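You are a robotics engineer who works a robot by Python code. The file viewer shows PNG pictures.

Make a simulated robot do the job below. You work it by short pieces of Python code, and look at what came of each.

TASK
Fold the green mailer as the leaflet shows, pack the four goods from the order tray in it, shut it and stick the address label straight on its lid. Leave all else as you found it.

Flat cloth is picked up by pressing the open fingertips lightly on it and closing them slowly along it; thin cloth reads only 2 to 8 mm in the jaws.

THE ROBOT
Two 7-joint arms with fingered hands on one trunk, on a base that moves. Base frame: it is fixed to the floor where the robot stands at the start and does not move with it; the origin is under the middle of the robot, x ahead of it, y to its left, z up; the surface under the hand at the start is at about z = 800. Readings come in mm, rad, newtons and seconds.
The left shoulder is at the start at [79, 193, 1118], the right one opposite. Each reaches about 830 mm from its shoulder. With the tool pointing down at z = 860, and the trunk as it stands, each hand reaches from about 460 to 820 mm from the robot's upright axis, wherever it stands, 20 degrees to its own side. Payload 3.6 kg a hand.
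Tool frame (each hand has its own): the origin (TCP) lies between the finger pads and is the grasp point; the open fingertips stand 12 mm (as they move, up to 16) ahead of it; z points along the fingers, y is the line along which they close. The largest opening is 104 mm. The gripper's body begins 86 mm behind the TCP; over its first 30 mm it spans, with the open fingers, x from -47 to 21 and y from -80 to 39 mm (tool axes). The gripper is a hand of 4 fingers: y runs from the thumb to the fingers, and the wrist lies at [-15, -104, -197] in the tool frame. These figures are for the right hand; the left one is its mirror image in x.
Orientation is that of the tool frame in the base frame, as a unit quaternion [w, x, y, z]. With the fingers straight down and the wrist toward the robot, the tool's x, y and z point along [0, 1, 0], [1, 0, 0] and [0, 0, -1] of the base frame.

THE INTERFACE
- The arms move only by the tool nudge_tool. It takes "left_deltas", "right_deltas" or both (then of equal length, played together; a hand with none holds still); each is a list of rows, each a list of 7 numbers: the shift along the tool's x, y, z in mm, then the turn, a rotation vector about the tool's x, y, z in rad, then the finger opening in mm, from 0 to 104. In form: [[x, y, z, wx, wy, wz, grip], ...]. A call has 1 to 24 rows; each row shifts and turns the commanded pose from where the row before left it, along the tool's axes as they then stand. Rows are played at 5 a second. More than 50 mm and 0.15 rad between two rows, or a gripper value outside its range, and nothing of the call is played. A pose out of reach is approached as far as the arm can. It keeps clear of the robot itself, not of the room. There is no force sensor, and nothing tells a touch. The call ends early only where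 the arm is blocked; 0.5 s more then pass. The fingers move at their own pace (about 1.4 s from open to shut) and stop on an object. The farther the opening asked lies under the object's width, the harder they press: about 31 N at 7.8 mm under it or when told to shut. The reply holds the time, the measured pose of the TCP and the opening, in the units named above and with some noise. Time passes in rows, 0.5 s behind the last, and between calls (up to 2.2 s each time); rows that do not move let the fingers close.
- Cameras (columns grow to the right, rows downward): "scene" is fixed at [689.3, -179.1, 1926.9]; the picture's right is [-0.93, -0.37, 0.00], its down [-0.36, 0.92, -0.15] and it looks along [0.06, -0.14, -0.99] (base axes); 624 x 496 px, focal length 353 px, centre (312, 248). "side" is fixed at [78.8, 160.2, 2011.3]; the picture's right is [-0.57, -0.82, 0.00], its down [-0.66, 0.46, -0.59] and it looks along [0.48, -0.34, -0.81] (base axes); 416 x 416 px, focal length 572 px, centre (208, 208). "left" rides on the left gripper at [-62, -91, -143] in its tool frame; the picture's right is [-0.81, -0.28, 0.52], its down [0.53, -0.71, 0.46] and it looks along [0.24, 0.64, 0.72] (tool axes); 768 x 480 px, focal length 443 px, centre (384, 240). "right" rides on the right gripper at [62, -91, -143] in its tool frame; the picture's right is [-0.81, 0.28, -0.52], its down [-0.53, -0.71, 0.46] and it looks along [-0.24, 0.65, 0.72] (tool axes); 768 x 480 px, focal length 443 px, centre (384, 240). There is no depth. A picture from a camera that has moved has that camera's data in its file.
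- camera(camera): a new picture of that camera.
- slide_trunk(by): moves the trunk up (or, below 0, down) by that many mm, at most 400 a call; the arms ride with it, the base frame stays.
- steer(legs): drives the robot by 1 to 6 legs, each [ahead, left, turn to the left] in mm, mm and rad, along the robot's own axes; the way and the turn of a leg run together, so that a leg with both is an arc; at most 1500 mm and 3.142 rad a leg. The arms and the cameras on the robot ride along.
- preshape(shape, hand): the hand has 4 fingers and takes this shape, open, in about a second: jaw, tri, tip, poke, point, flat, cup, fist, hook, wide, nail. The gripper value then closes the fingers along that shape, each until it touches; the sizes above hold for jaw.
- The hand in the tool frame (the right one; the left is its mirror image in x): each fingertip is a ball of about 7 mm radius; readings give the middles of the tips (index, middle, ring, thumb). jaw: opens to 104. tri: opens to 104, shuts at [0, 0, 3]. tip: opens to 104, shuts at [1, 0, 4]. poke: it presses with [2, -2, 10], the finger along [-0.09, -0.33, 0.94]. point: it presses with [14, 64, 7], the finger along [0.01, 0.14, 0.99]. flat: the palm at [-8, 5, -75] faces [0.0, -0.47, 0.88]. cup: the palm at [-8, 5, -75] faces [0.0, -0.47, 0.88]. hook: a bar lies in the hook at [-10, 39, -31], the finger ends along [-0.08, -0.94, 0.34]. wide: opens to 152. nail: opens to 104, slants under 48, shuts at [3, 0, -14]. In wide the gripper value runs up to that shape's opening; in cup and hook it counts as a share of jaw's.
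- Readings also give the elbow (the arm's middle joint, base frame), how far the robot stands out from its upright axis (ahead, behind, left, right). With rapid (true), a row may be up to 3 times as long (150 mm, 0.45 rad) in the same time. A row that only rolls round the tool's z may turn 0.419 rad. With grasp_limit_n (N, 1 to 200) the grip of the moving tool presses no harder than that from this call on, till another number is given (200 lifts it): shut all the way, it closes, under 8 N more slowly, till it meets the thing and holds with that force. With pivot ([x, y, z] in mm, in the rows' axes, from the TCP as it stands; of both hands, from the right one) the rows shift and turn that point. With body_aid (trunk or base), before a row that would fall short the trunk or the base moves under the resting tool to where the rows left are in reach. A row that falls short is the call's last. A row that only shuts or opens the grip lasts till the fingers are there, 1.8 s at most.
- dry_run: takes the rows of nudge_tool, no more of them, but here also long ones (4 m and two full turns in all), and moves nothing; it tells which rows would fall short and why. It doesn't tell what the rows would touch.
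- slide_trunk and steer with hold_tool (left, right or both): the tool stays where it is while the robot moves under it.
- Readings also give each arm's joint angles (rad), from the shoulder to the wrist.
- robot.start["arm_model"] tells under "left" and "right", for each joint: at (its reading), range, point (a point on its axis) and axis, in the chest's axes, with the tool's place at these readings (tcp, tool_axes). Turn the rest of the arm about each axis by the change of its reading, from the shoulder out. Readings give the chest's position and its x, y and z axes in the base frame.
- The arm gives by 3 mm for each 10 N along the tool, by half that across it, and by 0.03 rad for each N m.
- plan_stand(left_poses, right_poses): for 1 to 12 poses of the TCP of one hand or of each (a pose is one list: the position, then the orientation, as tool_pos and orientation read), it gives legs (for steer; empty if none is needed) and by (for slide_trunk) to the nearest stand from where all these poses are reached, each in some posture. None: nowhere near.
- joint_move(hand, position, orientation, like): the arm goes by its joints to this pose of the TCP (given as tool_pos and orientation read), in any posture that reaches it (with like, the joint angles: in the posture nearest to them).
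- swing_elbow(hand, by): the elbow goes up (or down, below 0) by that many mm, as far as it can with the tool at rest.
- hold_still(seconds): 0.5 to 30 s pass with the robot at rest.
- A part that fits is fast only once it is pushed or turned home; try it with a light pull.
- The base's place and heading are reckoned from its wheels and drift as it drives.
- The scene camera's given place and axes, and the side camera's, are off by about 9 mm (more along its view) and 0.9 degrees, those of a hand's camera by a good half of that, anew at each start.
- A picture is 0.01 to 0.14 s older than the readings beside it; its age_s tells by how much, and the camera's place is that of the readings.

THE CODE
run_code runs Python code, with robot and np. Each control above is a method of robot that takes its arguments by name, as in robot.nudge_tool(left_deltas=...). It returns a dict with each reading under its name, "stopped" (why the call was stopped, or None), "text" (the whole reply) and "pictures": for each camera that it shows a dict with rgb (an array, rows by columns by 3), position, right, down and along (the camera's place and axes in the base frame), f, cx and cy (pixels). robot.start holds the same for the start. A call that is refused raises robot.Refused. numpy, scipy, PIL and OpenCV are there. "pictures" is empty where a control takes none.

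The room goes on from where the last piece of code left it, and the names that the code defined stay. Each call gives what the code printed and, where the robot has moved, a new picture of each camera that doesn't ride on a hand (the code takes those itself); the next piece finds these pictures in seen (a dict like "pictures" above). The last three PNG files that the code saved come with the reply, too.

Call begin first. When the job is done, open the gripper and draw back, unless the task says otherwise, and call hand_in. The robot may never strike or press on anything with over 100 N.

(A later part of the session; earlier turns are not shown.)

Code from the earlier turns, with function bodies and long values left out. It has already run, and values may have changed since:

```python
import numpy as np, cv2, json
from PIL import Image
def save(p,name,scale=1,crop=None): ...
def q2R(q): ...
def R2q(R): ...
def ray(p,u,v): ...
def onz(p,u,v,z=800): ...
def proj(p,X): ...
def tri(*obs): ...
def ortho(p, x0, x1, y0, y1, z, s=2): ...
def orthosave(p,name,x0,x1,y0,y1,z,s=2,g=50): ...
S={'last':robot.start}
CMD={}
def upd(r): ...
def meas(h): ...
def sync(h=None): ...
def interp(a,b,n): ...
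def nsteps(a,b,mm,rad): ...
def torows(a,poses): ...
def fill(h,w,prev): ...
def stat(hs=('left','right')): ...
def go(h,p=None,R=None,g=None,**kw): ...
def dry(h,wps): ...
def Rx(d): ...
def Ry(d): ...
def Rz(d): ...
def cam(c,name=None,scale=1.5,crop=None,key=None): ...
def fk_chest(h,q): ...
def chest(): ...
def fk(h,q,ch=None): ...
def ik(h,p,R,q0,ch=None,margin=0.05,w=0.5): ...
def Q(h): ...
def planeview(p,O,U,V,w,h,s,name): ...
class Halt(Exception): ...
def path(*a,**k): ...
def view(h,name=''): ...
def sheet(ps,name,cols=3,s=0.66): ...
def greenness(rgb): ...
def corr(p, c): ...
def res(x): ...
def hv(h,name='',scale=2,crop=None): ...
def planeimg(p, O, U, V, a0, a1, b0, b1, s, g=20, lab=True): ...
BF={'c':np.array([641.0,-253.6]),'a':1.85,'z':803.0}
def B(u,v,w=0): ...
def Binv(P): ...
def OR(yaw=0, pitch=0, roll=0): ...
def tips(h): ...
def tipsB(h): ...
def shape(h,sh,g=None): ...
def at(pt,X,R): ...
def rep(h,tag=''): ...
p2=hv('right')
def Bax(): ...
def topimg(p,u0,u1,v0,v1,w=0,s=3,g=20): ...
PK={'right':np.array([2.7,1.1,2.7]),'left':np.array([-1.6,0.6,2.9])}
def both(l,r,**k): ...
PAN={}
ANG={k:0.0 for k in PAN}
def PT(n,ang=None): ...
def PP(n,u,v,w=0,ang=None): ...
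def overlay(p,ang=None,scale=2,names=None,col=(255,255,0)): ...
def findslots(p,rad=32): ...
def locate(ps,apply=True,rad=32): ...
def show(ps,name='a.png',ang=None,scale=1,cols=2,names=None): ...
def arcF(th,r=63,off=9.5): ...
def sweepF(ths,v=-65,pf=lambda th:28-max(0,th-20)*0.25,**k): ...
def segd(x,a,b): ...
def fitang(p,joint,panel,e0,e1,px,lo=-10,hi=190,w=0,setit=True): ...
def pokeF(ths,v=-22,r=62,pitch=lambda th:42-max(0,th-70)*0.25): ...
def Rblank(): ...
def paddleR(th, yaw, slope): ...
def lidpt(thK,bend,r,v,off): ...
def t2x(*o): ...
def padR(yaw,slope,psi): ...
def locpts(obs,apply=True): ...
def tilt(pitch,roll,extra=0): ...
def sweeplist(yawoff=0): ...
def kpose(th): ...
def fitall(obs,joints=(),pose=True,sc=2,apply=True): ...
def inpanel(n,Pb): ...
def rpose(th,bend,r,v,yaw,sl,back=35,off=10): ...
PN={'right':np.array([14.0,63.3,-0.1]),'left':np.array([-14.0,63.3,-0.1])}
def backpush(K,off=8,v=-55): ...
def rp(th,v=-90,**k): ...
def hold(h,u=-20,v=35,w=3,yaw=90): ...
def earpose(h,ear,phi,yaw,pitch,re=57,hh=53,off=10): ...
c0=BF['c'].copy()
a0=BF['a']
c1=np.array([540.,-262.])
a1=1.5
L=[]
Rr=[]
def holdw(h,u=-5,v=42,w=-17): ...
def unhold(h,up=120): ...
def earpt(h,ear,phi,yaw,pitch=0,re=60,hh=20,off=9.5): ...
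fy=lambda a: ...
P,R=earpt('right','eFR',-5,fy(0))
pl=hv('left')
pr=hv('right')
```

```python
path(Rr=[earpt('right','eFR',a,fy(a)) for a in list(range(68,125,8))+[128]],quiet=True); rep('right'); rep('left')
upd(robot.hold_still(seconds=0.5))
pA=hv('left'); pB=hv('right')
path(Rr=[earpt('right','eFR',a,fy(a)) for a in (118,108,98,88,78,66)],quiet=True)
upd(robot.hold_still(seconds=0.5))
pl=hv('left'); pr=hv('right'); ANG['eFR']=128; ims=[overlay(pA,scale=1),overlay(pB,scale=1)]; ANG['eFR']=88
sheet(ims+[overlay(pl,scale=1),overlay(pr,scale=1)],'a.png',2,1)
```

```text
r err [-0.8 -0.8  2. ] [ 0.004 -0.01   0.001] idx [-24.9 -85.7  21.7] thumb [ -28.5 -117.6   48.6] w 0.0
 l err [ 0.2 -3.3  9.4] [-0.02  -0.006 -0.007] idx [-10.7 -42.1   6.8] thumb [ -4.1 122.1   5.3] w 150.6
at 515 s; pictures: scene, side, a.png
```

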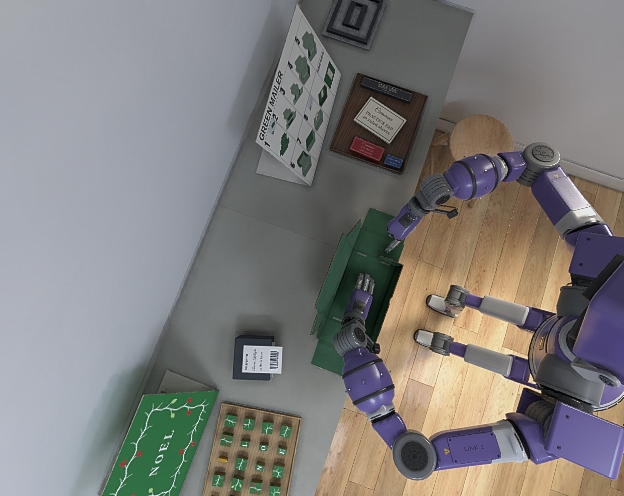

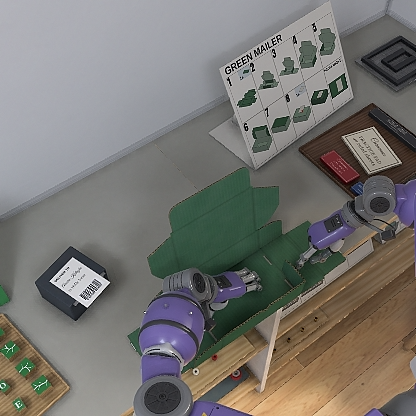

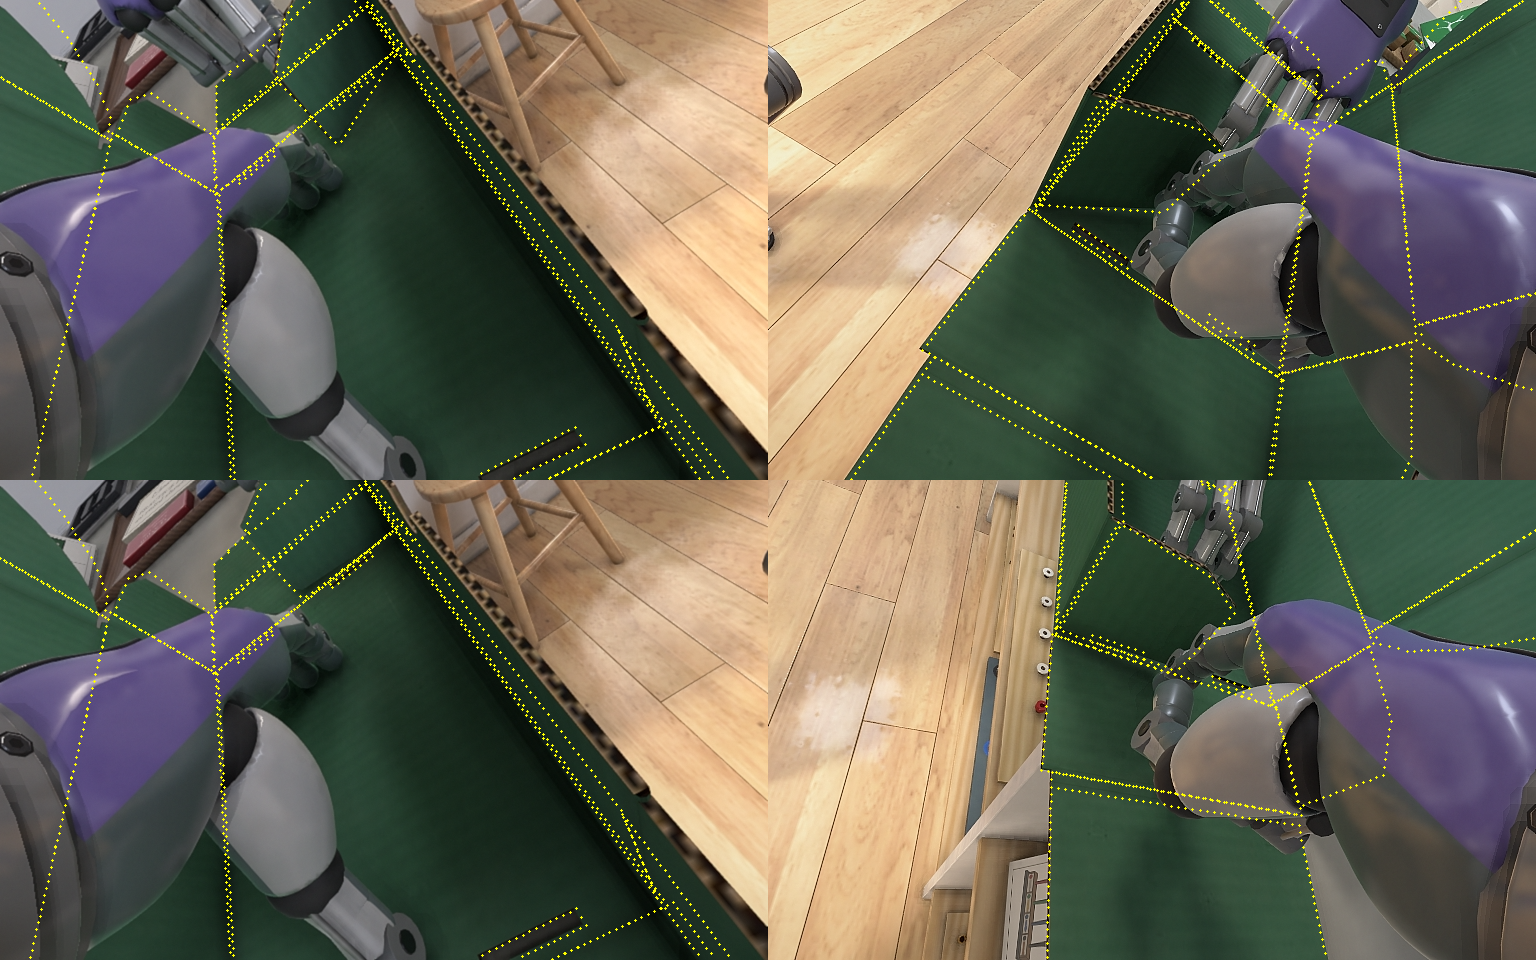

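```python
ANG.update(eFR=89,F=87.5)
ky=lambda a: np.interp(a,[0,45,90,128],[84,80,76,72])
R=OR(80,0)
wp=[(at(PN['right'],B(-10,-215,26),R),R),(at(PN['right'],B(95,-212,24),OR(82,0)),OR(82,0)),earpt('right','eKR',-6,ky(0),re=61,hh=22)]
path(Rr=wp,mm=20); rep('right')
path(Rr=[earpt('right','eKR',a,ky(a),re=61,hh=22) for a in range(4,61,8)],quiet=True); rep('right'); rep('left')
pl=hv('left'); pr=hv('right'); ANG['eKR']=60; show([pl,pr])
```

```text
right pos [ 639.1 -503.7  824.8] err [-0.  -0.6  2.1] rot err [-0.    -0.006 -0.002] w 95.9 point elbow [355.5, -630.5, 1036.7] q [1.738, 0.49, -1.002, 0.747, 1.696, -1.414, -1.363]
 r err [-0.  -0.6  2.1] [-0.    -0.006 -0.002] idx [  92.8 -176.7   21.6] thumb [  85.  -206.5   49. ] w 95.9
 r err [-0.7  0.8  1.8] [-0.001 -0.008 -0.003] idx [  30.1 -152.1   25.9] thumb [  18.2 -182.3   53.6] w 0.2
 l err [ 0.1 -3.1  9.7] [-0.022 -0.006 -0.007] idx [-10.8 -41.8   7.2] thumb [ -4.2 122.3   5.5] w 150.5
at 520 s; pictures: scene, side, a.png
```

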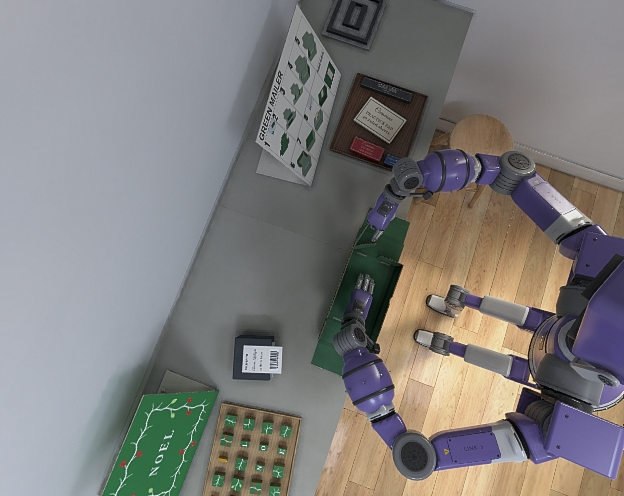

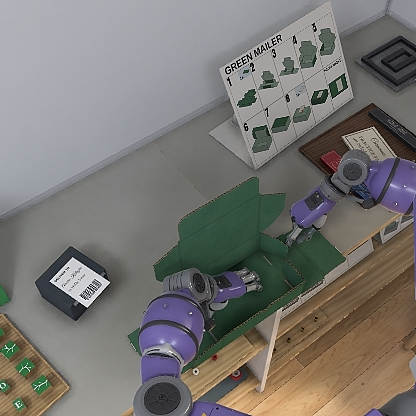

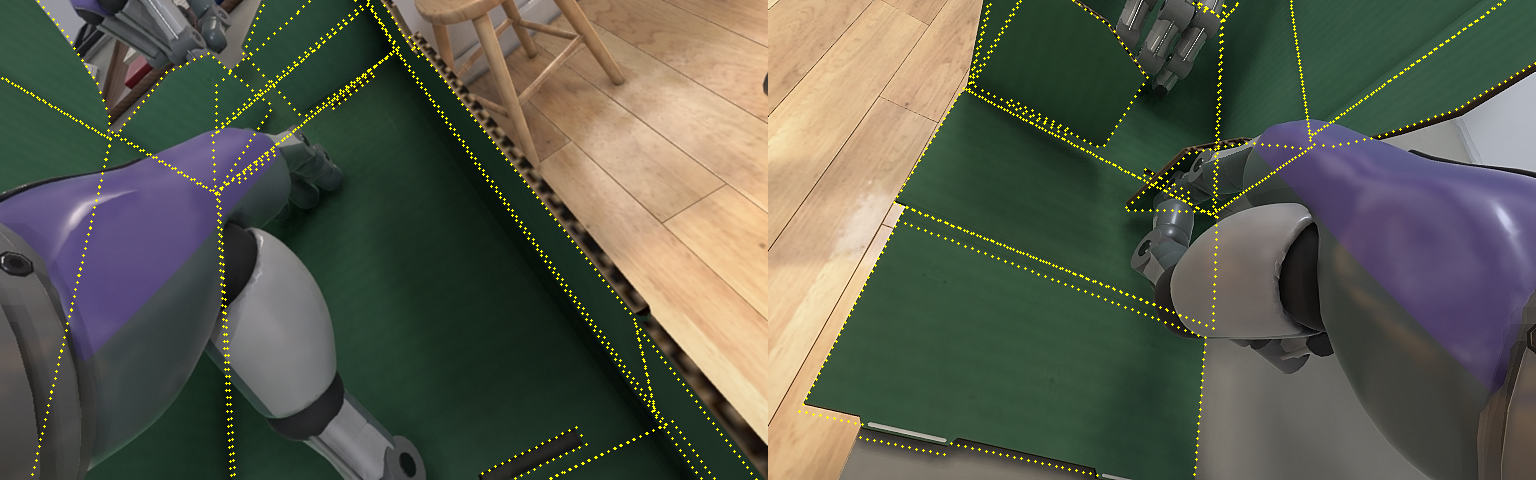

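```python
path(Rr=[earpt('right','eKR',a,ky(a),re=62,hh=20) for a in list(range(68,125,8))+[128]],quiet=True); rep('right'); rep('left')
upd(robot.hold_still(seconds=0.5))
pA=hv('left'); pB=hv('right')
path(Rr=[earpt('right','eKR',a,ky(a),re=62,hh=20) for a in (118,108,98,88,78,66)],quiet=True)
R=OR(76,0); go('right',at(PN['right'],B(10,-190,60),R),R,quiet=True)
pl=hv('left'); pr=hv('right'); ANG['eKR']=128; ims=[overlay(pA,scale=1),overlay(pB,scale=1)]; ANG['eKR']=88
sheet(ims+[overlay(pl,scale=1),overlay(pr,scale=1)],'a.png',2,1)
```

```text
r err [ 1.3 -0.   2.2] [ 0.002 -0.01   0.003] idx [ 25.3 -83.8  24.8] thumb [  10.8 -112.5   52.6] w 0.2
 l err [ 0.  -3.1  9.6] [-0.022 -0.006 -0.007] idx [-10.9 -41.8   7.1] thumb [ -4.3 122.3   5.4] w 150.6
at 526 s; pictures: scene, side, a.png
```

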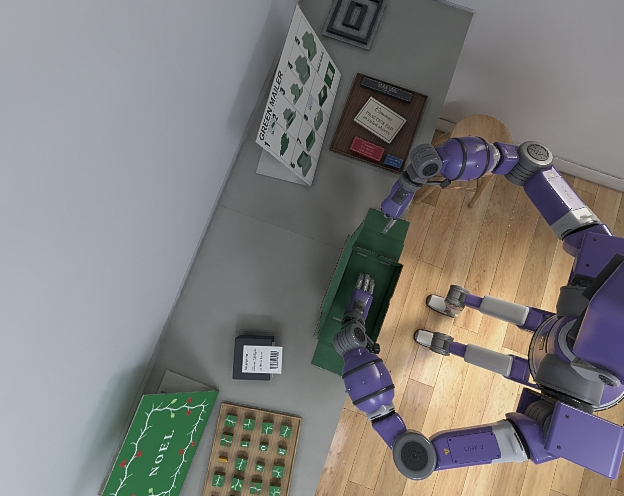

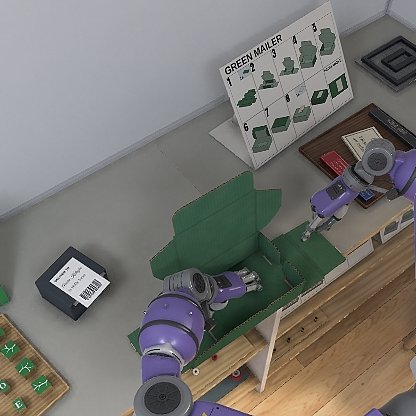

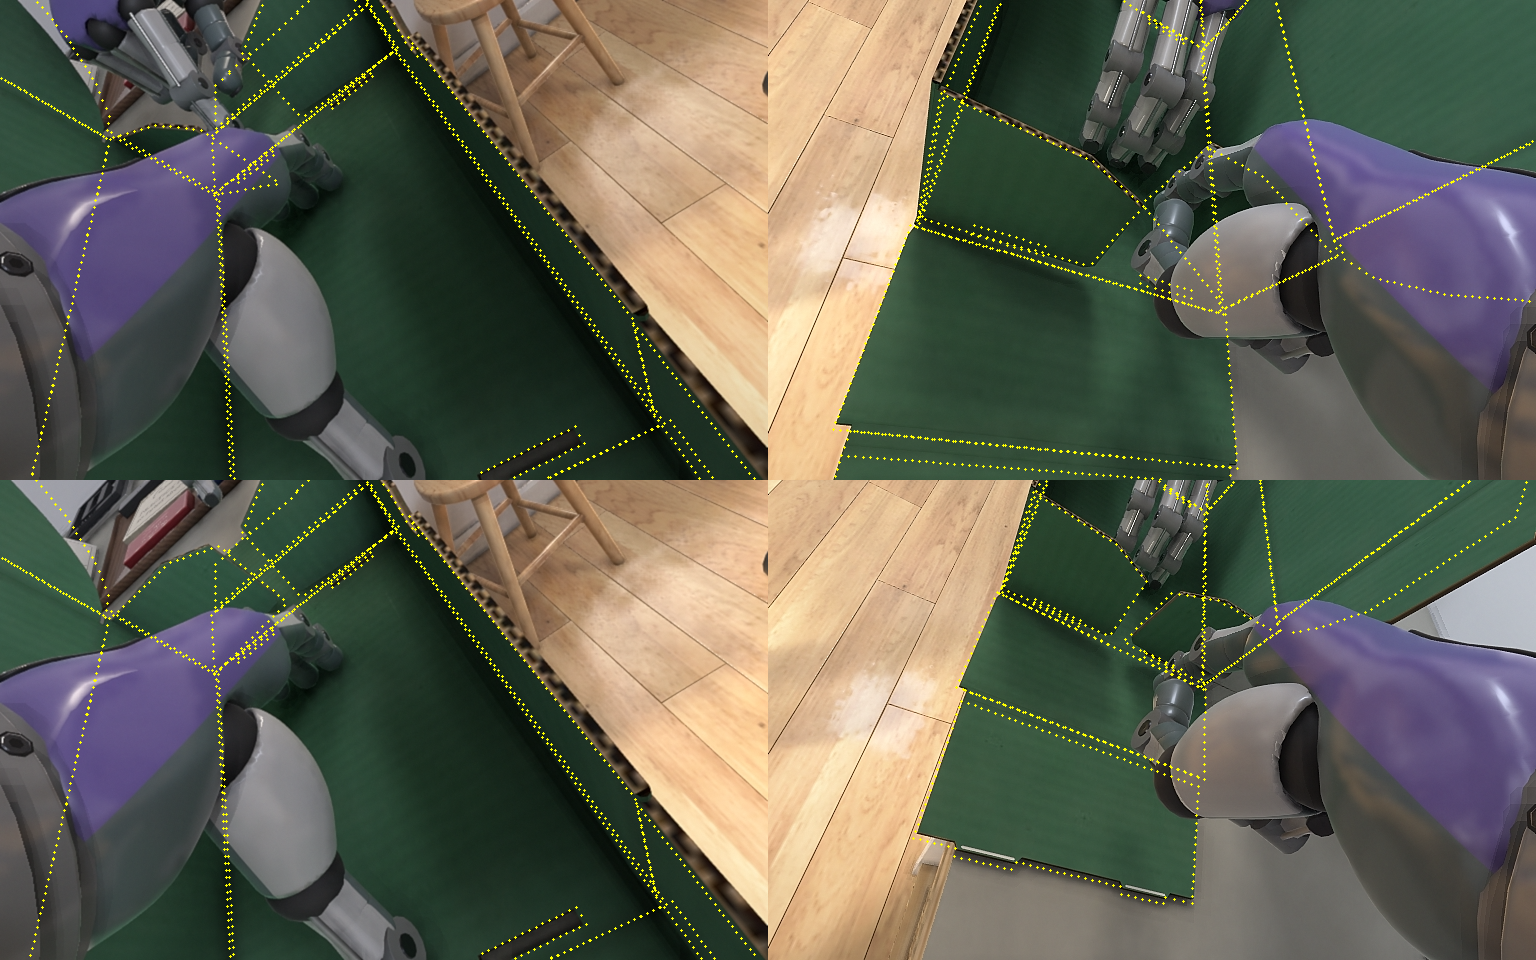

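```python
import inspect
print(BF, ANG)
stat()
print(PK,PN)
```

```text
{'c': array([ 536.855, -264.772]), 'a': np.float64(0.4894899582469678), 'z': 803.0} {'base': 0.0, 'F': 87.5, 'K': 85.5, 'lid': 0, 'T': 0, 'eFL': 0.0, 'eKL': 0.0, 'wL': np.float64(1.1108814062823194), 'SL': 0.0, 'DL': 0.0, 'IL': 0.0, 'eFR': 89, 'eKR': 88, 'wR': 19, 'SR': 0.0, 'DR': 0.0, 'IR': 0.0}
left pos [ 531.5 -226.8  794.7] err [ 0.  -4.   8.7] rot err [-0.022 -0.004 -0.007] w 151.2 wide elbow [336.0, 57.2, 1079.7] q [1.955, 0.695, -1.765, 1.466, 2.084, -0.85, -1.086]
right pos [ 547.6 -520.1  865. ] err [ 0.3 -0.6  2.1] rot err [ 0.001 -0.008  0.001] w 0.2 point elbow [272.8, -736.0, 1028.9] q [1.564, 0.906, -0.949, 1.527, 1.716, -1.283, -0.88]
{'right': array([2.7, 1.1, 2.7]), 'left': array([-1.6,  0.6,  2.9])} {'right': array([14. , 63.3, -0.1]), 'left': array([-14. ,  63.3,  -0.1])}
at 526 s; pictures: none, as the robot has not moved
```

```python
print(PAN)
unhold('left',130)
go('right',CMD['right'][0]+[0,0,80],quiet=True)
pl=hv('left','',1); pr=hv('right','',1); show([pl,pr])
```

```text
{'base': (None, None, None, [(-76.4, -117.5), (76.4, -117.5), (76.4, 117.5), (-76.4, 117.5)]), 'F': ('base', (-76.4, 0), (0, 1, 0), [(-76.4, -115), (-149, -115), (-149, -11), (-139, -6), (-139, 6), (-149, 11), (-149, 115), (-76.4, 115)]), 'K': ('base', (76.4, 0), (0, -1, 0), [(76.4, -115), (149.2, -115), (149.2, 115), (76.4, 115)]), 'lid': ('K', (149.2, 0), (0, -1, 0), [(149.2, -107.5), (298.6, -107.5), (298.6, 107.5), (149.2, 107.5)]), 'T': ('lid', (298.6, 0), (0, -1, 0), [(298.6, -102.5), (343, -102.5), (358.5, -96), (365, -80), (365, 80), (358.5, 96), (343, 102.5), (298.6, 102.5)]), 'eFL': ('F', (0, 115), (1, 0, 0), [(-78.5, 115), (-79, 184), (-82, 187), (-131, 187), (-143.5, 162), (-147, 115)]), 'eKL':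 ('K', (0, 115), (1, 0, 0), [(78.5, 115), (79, 184), (82, 187), (131, 187), (143.5, 162), (147, 115)]), 'wL': ('lid', (0, 107.5), (1, 0, 0), [(151, 107.5), (154, 122), (166, 138), (188, 156), (214, 170.5), (269, 170.5), (291, 107.5)]), 'SL': ('base', (0, 117.5), (1, 0, 0), [(-78, 117.5), (-78, 191.3), (78, 191.3), (78, 117.5)]), 'DL': ('SL', (0, 191.3), (1, 0, 0), [(-73.5, 191.3), (-73.5, 198), (73.5, 198), (73.5, 191.3)]), 'IL': ('DL', (0, 198), (1, 0, 0), [(-73.5, 198), (-71, 268.5), (-54, 268.5), (-53, 272), (-28, 272), (-27, 268.5), (27, 268.5), (28, 272), (53, 272), (54, 268.5), (71, 268.5), (73.5, 198)]), 'eFR': ('F', (0, -115), (-1, 0, 0), [(-78.5, -115), (-79, -184), (-82, -187), (-131, -187), (-143.5, -162), (-147, -115)]), 'eKR': ('K', (0, -115), (-1, 0, 0), [(78.5, -115), (79, -184), (82, -187), (131, -187), (143.5, -162), (147, -115)]), 'wR': ('lid', (0, -107.5), (-1, 0, 0), [(151, -107.5), (154, -122), (166, -138), (188, -156), (214, -170.5), (269, -170.5), (291, -107.5)]), 'SR': ('base', (0, -117.5), (-1, 0, 0), [(-78, -117.5), (-78, -191.3), (78, -191.3), (78, -117.5)]), 'DR': ('SR', (0, -191.3), (-1, 0, 0), [(-73.5, -191.3), (-73.5, -198), (73.5, -198), (73.5, -191.3)]), 'IR': ('DR', (0, -198), (-1, 0, 0), [(-73.5, -198), (-71, -268.5), (-54, -268.5), (-53, -272), (-28, -272), (-27, -268.5), (27, -268.5), (28, -272), (53, -272), (54, -268.5), (71, -268.5), (73.5, -198)])}
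at 530 s; pictures: scene, side, a.png
```

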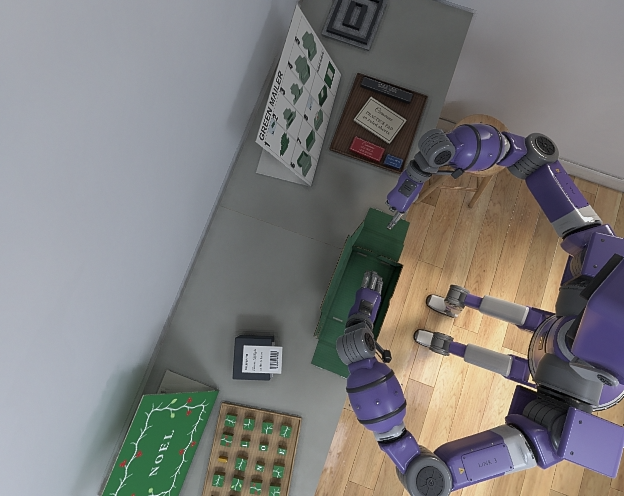

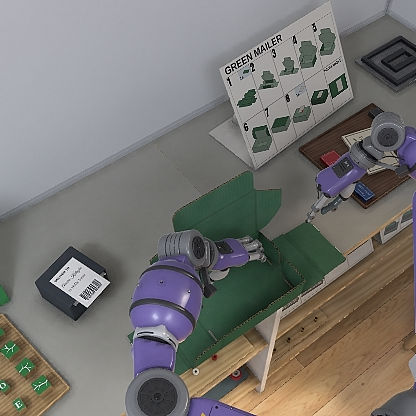

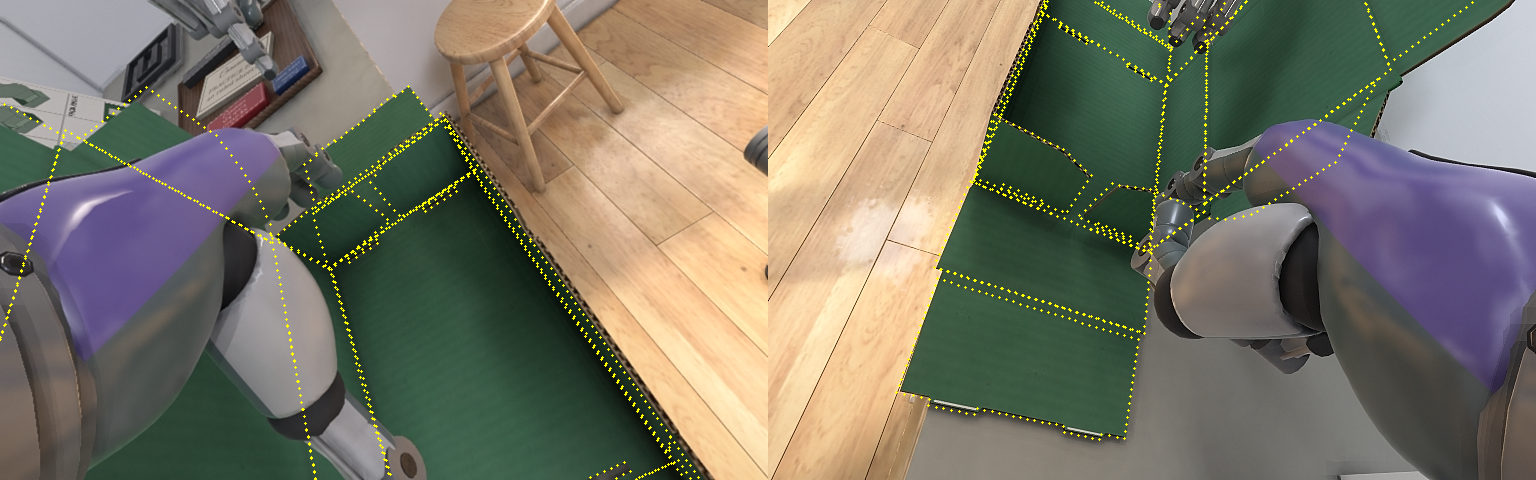

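```python
# left hand out to the left, up
go('left',B(-40,190,190),OR(-60,0),quiet=True)
upd(robot.steer(legs=[[0,95,0]])); sync('left'); sync('right'); stat()
print(S['last']['text'])
```

```text
left pos [495.8  17.9 993.9] err [0. 0. 0.] rot err [0. 0. 0.] w 148.9 wide elbow [208.4, 261.2, 1165.2] q [2.454, 1.222, -1.78, 1.857, 1.998, -1.063, -0.478]
right pos [ 546.7 -422.5  943.3] err [0. 0. 0.] rot err [0. 0. 0.] w 0.2 point elbow [281.8, -641.7, 1063.2] q [1.724, 0.92, -0.948, 1.552, 1.78, -1.401, -0.785]
time: 533.2
left_tool_pos: [495.8, 17.9, 993.9]
left_orientation: [0.0, 0.965, 0.262, -0.002]
left_width: 148.9
left_shape: wide
left_fingertips: [[-5.3, 81.1, -12.8], [11.6, 82.1, -11.8], [27.9, 81.3, -16.9], [-0.2, -83.4, -13.8]]
left_joint angles: [2.454, 1.222, -1.78, 1.857, 1.998, -1.063, -0.478]
left_elbow: [208.4, 261.2, 1165.2]
right_tool_pos: [546.7, -422.5, 943.3]
right_orientation: [0.003, 0.116, 0.993, 0.0]
right_width: 0.2
right_shape: point
right_fingertips: [[14.1, 62.7, -0.1], [-9.9, -8.0, -56.0], [-24.5, -9.6, -63.6], [18.5, 31.5, -27.3]]
right_joint angles: [1.724, 0.92, -0.948, 1.552, 1.78, -1.401, -0.785]
right_elbow: [281.8, -641.7, 1063.2]
trunk travel left (down, up): [-360.0, 176.0]
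robot x, y, heading: [3.0, -215.5, 0.01]
stands out: [592.0, 271.0, 545.0, 502.0]
chest position: [64.9, -217.6, 1137.8]
chest axes: [[0.8568, 0.0027, -0.5156], [-0.0033, 1.0, -0.0003], [0.5156, 0.002, 0.8568]]
at 533 s; pictures: scene, side
```

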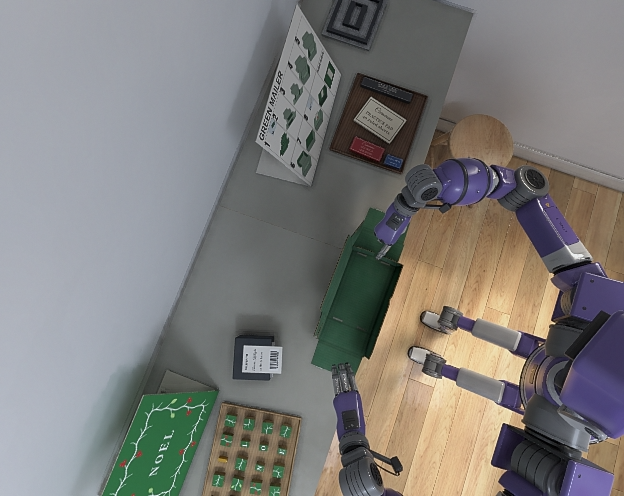

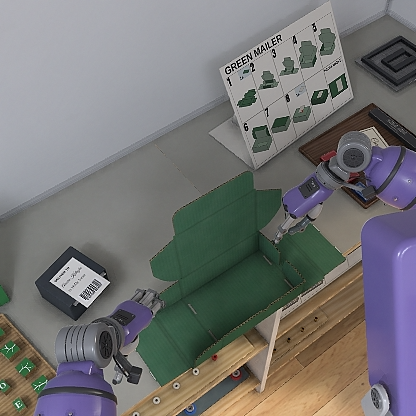

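```python
go('right',B(-15,-70,165),OR(80,0),quiet=True)
shape('right','wide',128)
print(S['last']['right_fingertips'],S['last']['right_width'])
shape('left','point',0)
go('left',B(0,170,150),OR(-76,0),quiet=True)
pl=hv('left','',1); pr=hv('right','',1); show([pl,pr])
locate([pl,pr],apply=False)
```

```text
[[5.2, 69.1, -4.2], [-11.6, 70.7, -2.5], [-27.2, 71.7, -6.7], [0.5, -70.0, -5.3]] 126.4
blank [ 537.846 -261.001    0.978] n 5 res [-0.4  0.7 -0.6  1.6  1.  -0.  -0.6 -0.8  0.6 -1.5]
at 541 s; pictures: scene, side, a.png
```

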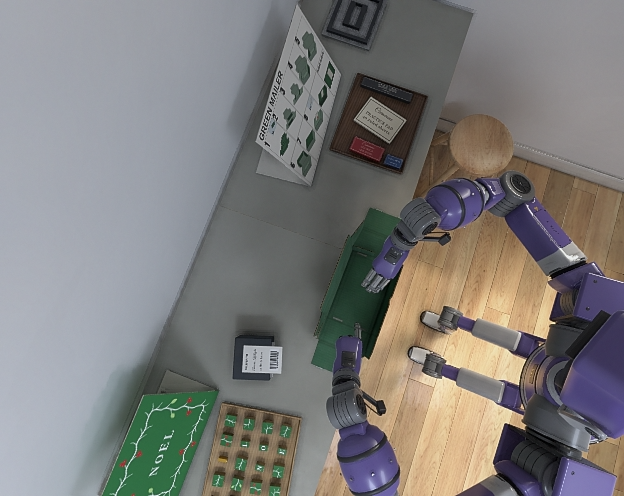

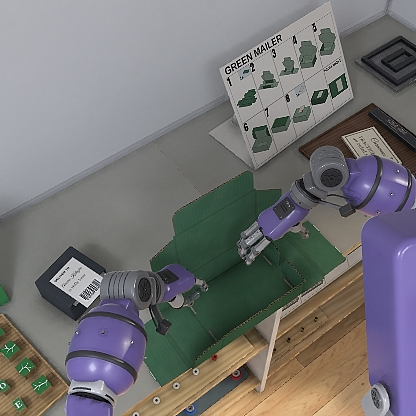

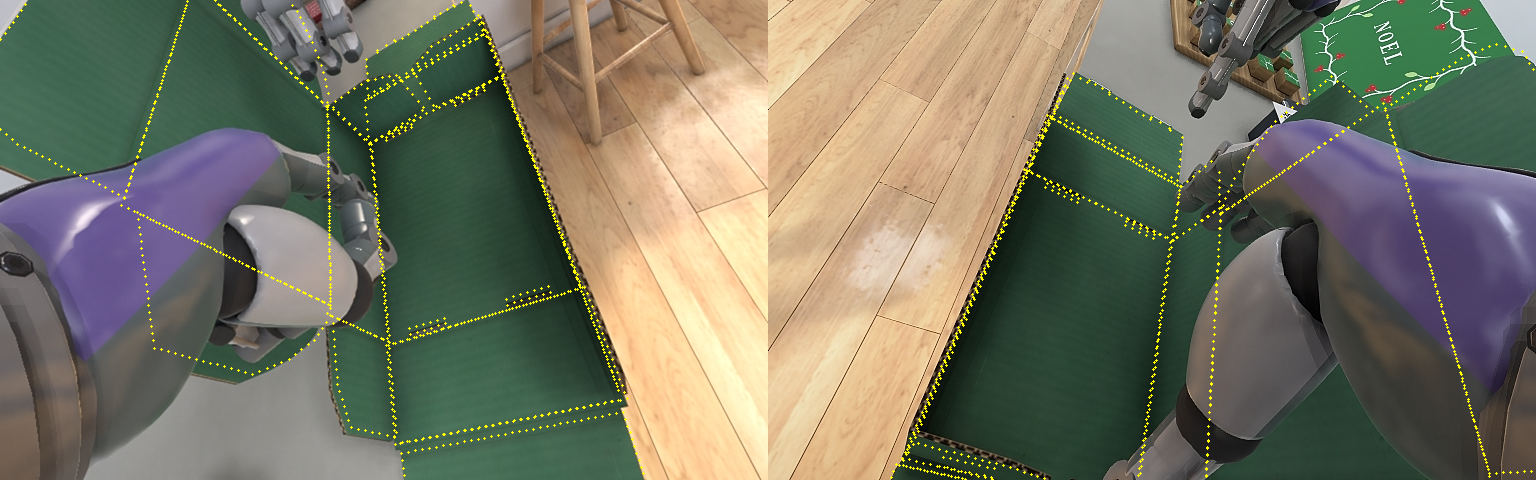

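```python
locate([pl,pr])
go('right',B(-5,-21,110),OR(90,0),quiet=True)
go('right',B(-5,-21,12),mm=20,quiet=True)
go('right',B(-5,-21,-8),mm=3,quiet=True,tol=15); rep('right')
go('left',[560,110,1000],OR(-5,0),quiet=True)
d1=hv('left','d1.png',2)
go('left',[640,150,1000],OR(-40,0),quiet=True)
d2=hv('left','d2.png',2)
```

```text
blank [ 537.846 -261.001    0.978] n 5 res [-0.4  0.7 -0.6  1.6  1.  -0.  -0.6 -0.8  0.6 -1.5]
 r err [-1.6  0.9 10.3] [ 0.02  -0.01   0.001] idx [-12.8  51.2   8.6] thumb [ -8.3 -93.3   5.6] w 128.2
at 550 s; pictures: scene, side, d1.png, d2.png
```

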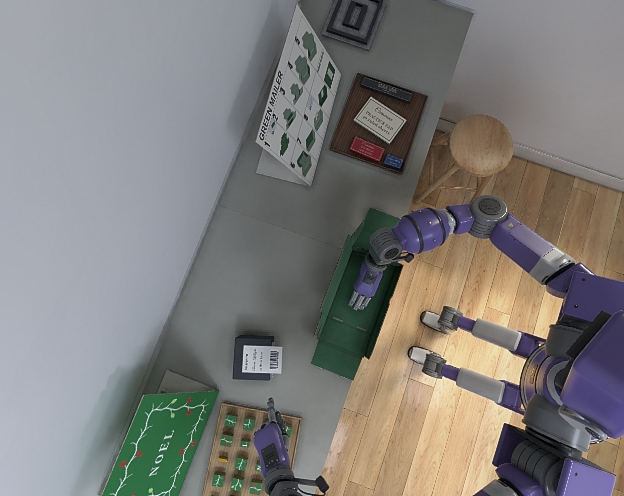

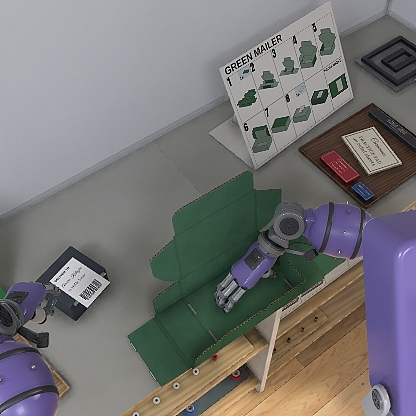

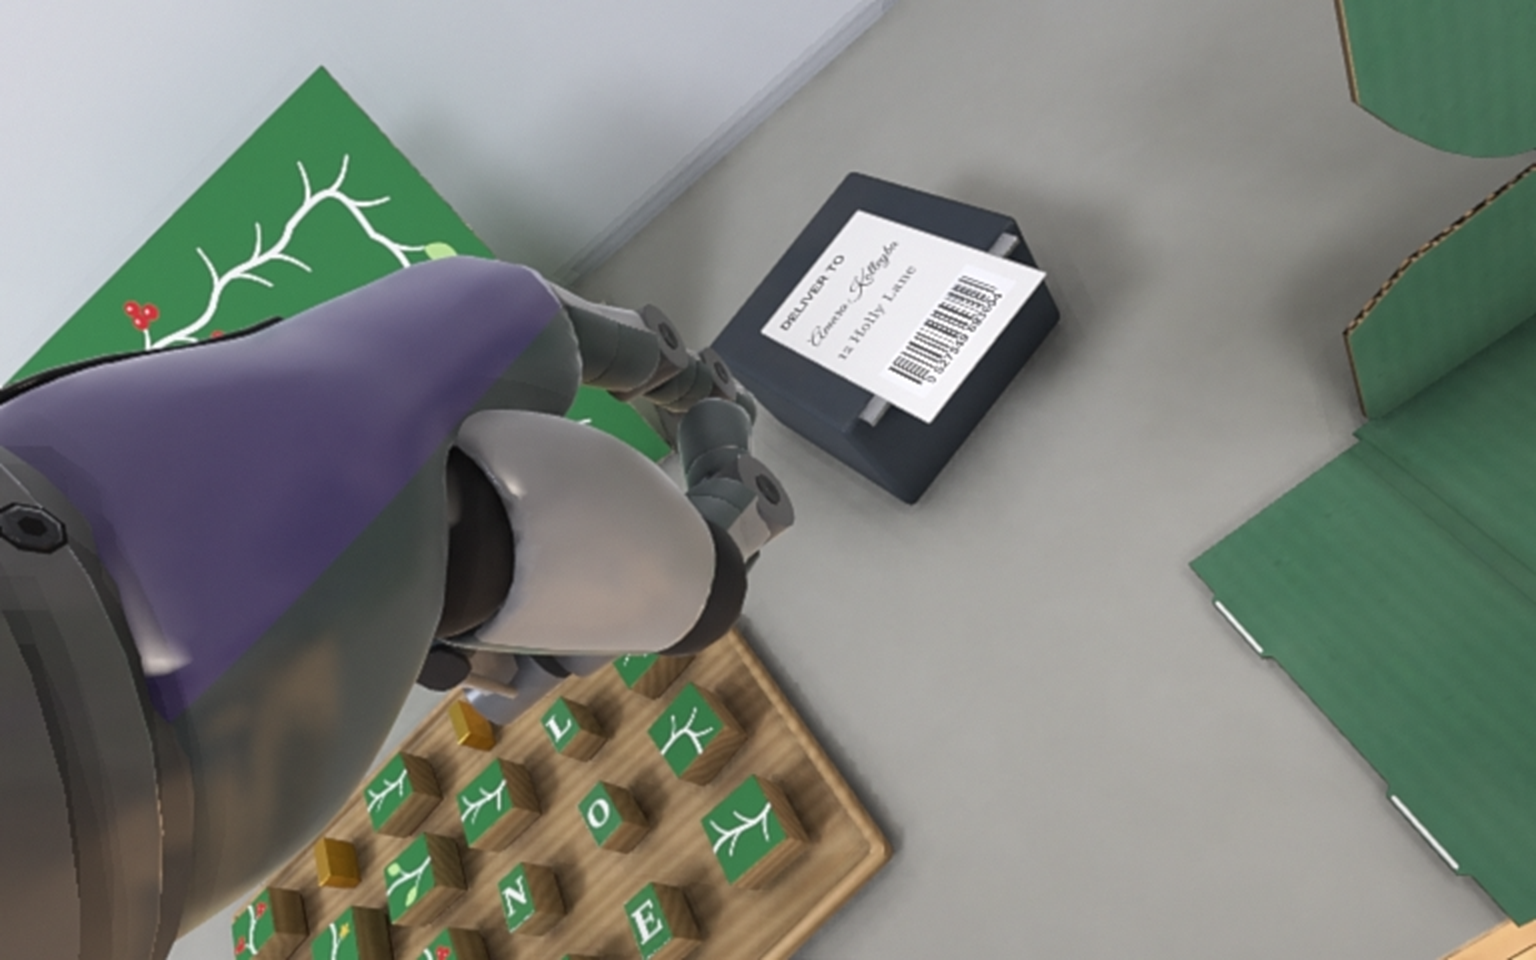

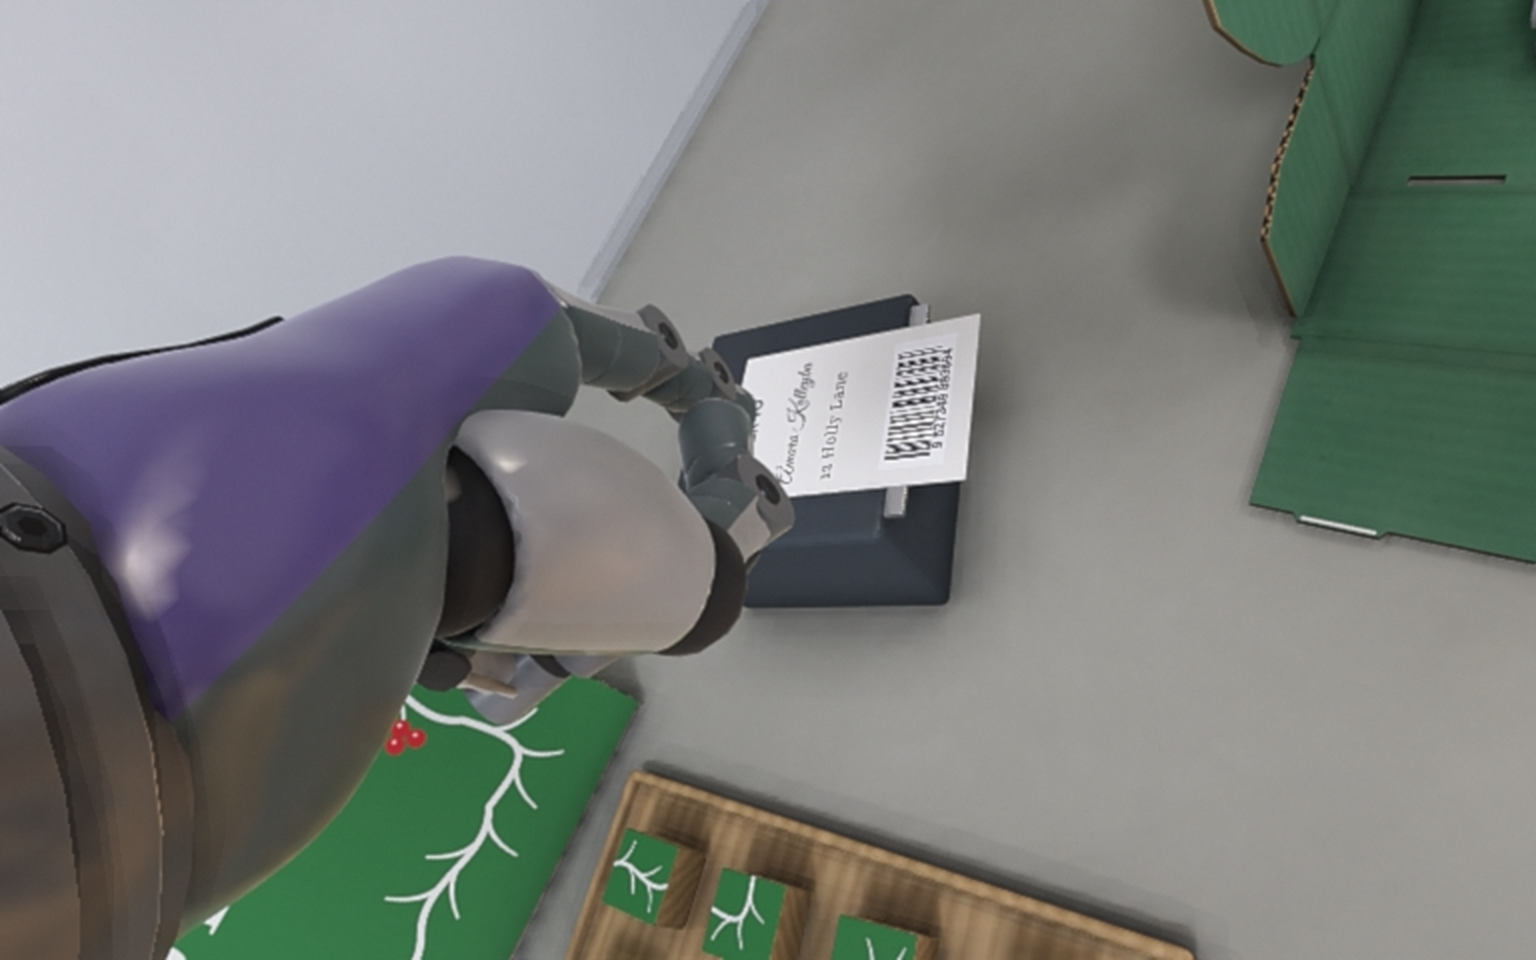

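```python
for n,a,b in [('FR',(1046,272),(980,314)),('FL',(929,423),(966,480)),('BR',(858,210),(747,358)),('barR',(1016,240),(928,306)),('barL',(872,424),(904,516)),('dispFL',(913,503),(946,603))]:
    print(n,tri((d1,a[0]/2,a[1]/2),(d2,b[0]/2,b[1]/2)))
```

```text
FR (array([707.178, -15.741, 877.336]), [array([ 0.1, -0. ]), array([-0.,  0.])])
FL (array([680.268,  55.793, 878.173]), [array([-0. , -0.4]), array([0.2, 0.3])])
BR (array([812.285,  22.881, 878.97 ]), [array([-0.1, -0.6]), array([0.4, 0.5])])
barR (array([732.779, -17.247, 876.555]), [array([-0. , -0.4]), array([0.2, 0.3])])
barL (array([699.336,  74.739, 875.845]), [array([ 0.1, -0.1]), array([0. , 0.1])])
dispFL (array([706.362,  85.391, 804.254]), [array([ 0. , -0.2]), array([0.1, 0.2])])
at 550 s; pictures: none, as the robot has not moved
```

```python
LAB=dict(FR=np.array([707.2,-15.7,877.3]),FL=np.array([680.3,55.8,878.2]),BR=np.array([812.3,22.9,879.0]))
fy=lambda a: np.interp(a,[0,60,128],[45,65,92])
p,R=earpt('left','eFL',-5,fy(0))
go('left',[520,60,1000],R,quiet=True)
go('left',p+[0,0,90],R,quiet=True)
go('left',p,R,mm=20,quiet=True); rep('left')
for seg in ([3,11,19,27,35,43,51,59],[67,75,83,91,99,107]):
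    path(L=[earpt('left','eFL',a,fy(a))+(None,) for a in seg],quiet=True,tol=10); rep('left'); rep('right')
pl=hv('left','',1); pr=hv('right','',1); an=dict(ANG); an['eFL']=107; show([pl,pr],ang=an)
```

```text
l err [ 0.1 -0.6 -0.1] [ 0.003 -0.001 -0.003] idx [-91.4 173.9  17.3] thumb [-117.5  193.1   45.1] w 0.0
 l err [ 0.3  0.8 -0.4] [ 0.    -0.002 -0.001] idx [-28.6 155.5  21.2] thumb [-48.3 181.5  47.5] w 0.0
 r err [-0.1  2.2 10.4] [ 0.02  -0.01   0.003] idx [-11.4  52.5   8.7] thumb [ -5.1 -89.9   5.7] w 127.8
 l err [-0.8 -0.2  0.9] [-0.002 -0.004 -0.004] idx [-18.8 107.   22.7] thumb [-26.8 137.4  49.4] w 95.7
 r err [0.4 2.2 9.5] [ 0.02  -0.01   0.001] idx [-10.8  52.5   7.8] thumb [ -4.1 -91.    5.4] w 127.0
at 558 s; pictures: scene, side, a.png
```

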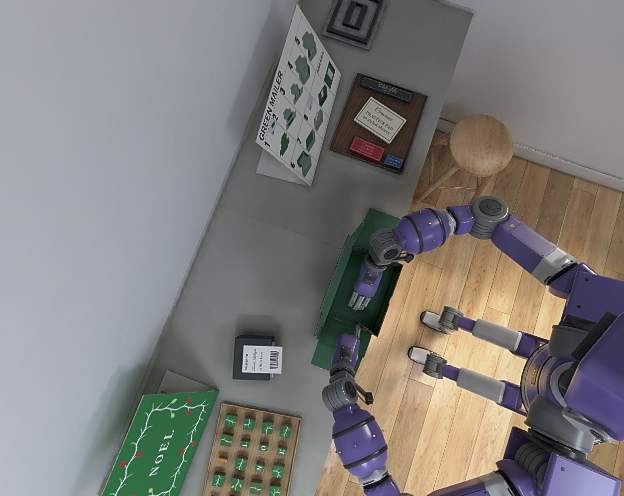

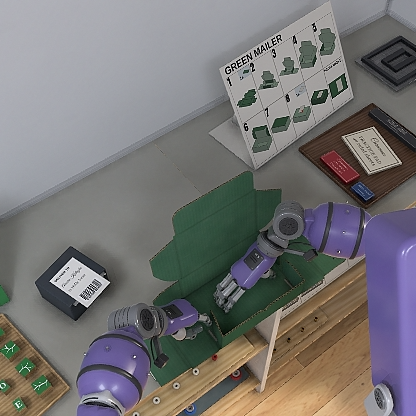

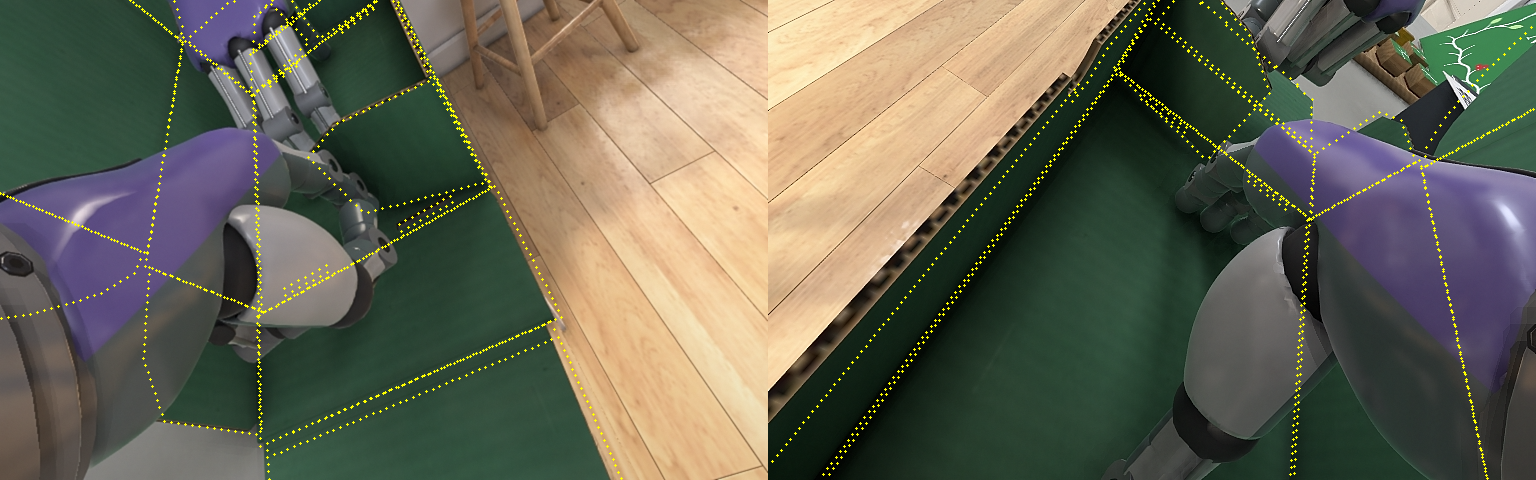

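```python
path(L=[earpt('left','eFL',a,fy(a))+(None,) for a in [114,121,127]],quiet=True,tol=10); rep('left'); rep('right')
upd(robot.hold_still(seconds=0.5))
path(L=[earpt('left','eFL',a,fy(a))+(None,) for a in [118,108,98,88,78,66]],quiet=True,tol=10); rep('left')
go('left',at(PN['left'],B(-10,215,26),OR(-66,0)),OR(-66,0),quiet=True)
ANG['eFL']=90
pl=hv('left','',1); pr=hv('right','',1); show([pl,pr])
```

```text
l err [0.3 0.6 0.3] [-0.002 -0.004  0.005] idx [-23.7  87.8  21.8] thumb [-27.7 119.1  48.5] w 95.7
 r err [-0.2  0.8 10.4] [ 0.026 -0.01   0.003] idx [-11.6  51.    9.1] thumb [ -5.6 -91.4   6.8] w 127.6
 l err [-0.3  0.4 -1.6] [ 0.001 -0.006 -0.003] idx [-27.  147.6  20. ] thumb [-43.4 175.9  46.4] w 0.3
at 564 s; pictures: scene, side, a.png
```

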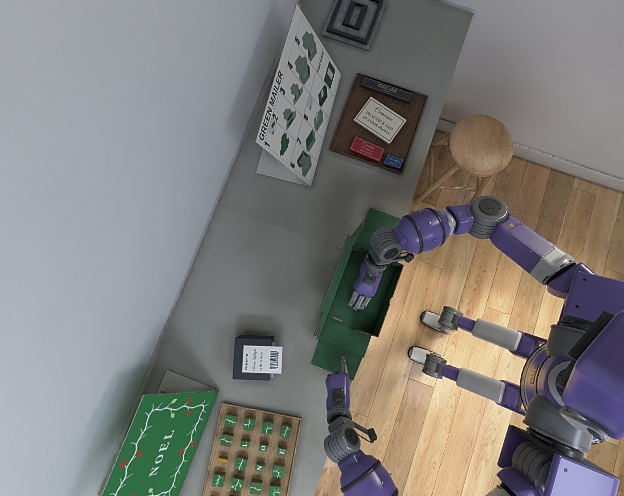

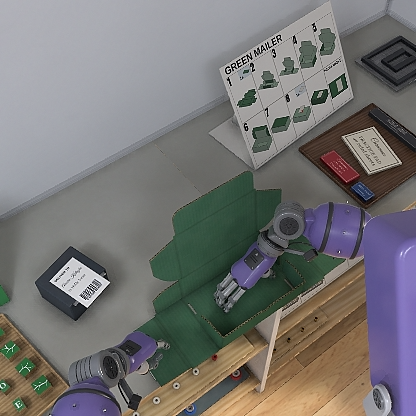

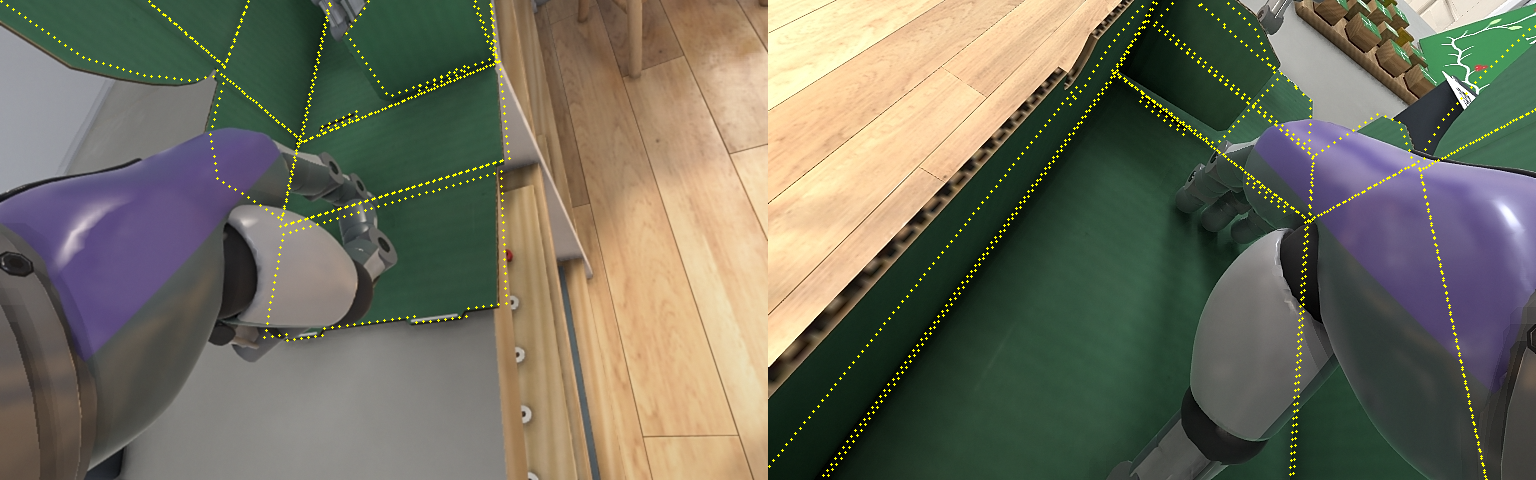

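```python
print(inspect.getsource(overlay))
save(overlay(pl,None,2),'a.png')
go('left',at(PN['left'],B(60,240,40),OR(-45,0)),OR(-45,0),quiet=True)
p2=hv('left','',1); save(overlay(p2,None,2),'b.png')
```

```text
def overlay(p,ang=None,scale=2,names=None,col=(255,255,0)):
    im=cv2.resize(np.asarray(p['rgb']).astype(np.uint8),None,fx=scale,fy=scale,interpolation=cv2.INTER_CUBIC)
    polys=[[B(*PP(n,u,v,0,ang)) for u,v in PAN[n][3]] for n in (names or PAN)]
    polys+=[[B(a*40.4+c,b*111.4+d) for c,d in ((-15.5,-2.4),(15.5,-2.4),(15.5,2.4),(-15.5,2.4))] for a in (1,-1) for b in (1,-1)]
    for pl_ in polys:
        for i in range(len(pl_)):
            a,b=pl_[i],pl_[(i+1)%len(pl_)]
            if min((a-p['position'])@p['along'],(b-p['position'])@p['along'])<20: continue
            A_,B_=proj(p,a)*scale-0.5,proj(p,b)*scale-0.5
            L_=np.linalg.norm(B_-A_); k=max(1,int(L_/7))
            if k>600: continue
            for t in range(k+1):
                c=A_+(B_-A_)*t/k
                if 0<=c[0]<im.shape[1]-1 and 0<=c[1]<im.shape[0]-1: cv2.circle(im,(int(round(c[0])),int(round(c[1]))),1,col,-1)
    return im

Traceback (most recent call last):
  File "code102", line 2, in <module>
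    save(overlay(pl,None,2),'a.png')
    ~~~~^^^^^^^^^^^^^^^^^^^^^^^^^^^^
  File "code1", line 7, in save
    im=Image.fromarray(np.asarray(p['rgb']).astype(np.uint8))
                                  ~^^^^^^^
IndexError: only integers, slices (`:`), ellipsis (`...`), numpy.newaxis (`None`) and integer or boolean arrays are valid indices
at 564 s; pictures: none, as the robot has not moved
```

```python
def ov(p,name='a.png',ang=None,scale=2,names=None): Image.fromarray(overlay(p,ang,scale,names)).save(name)
ov(pl,'a.png')
go('left',at(PN['left'],B(50,250,70),OR(-40,0)),OR(-40,0),quiet=True)
p2=hv('left','',1); ov(p2,'b.png')
```

```text
at 565 s; pictures: scene, side, a.png, b.png
```

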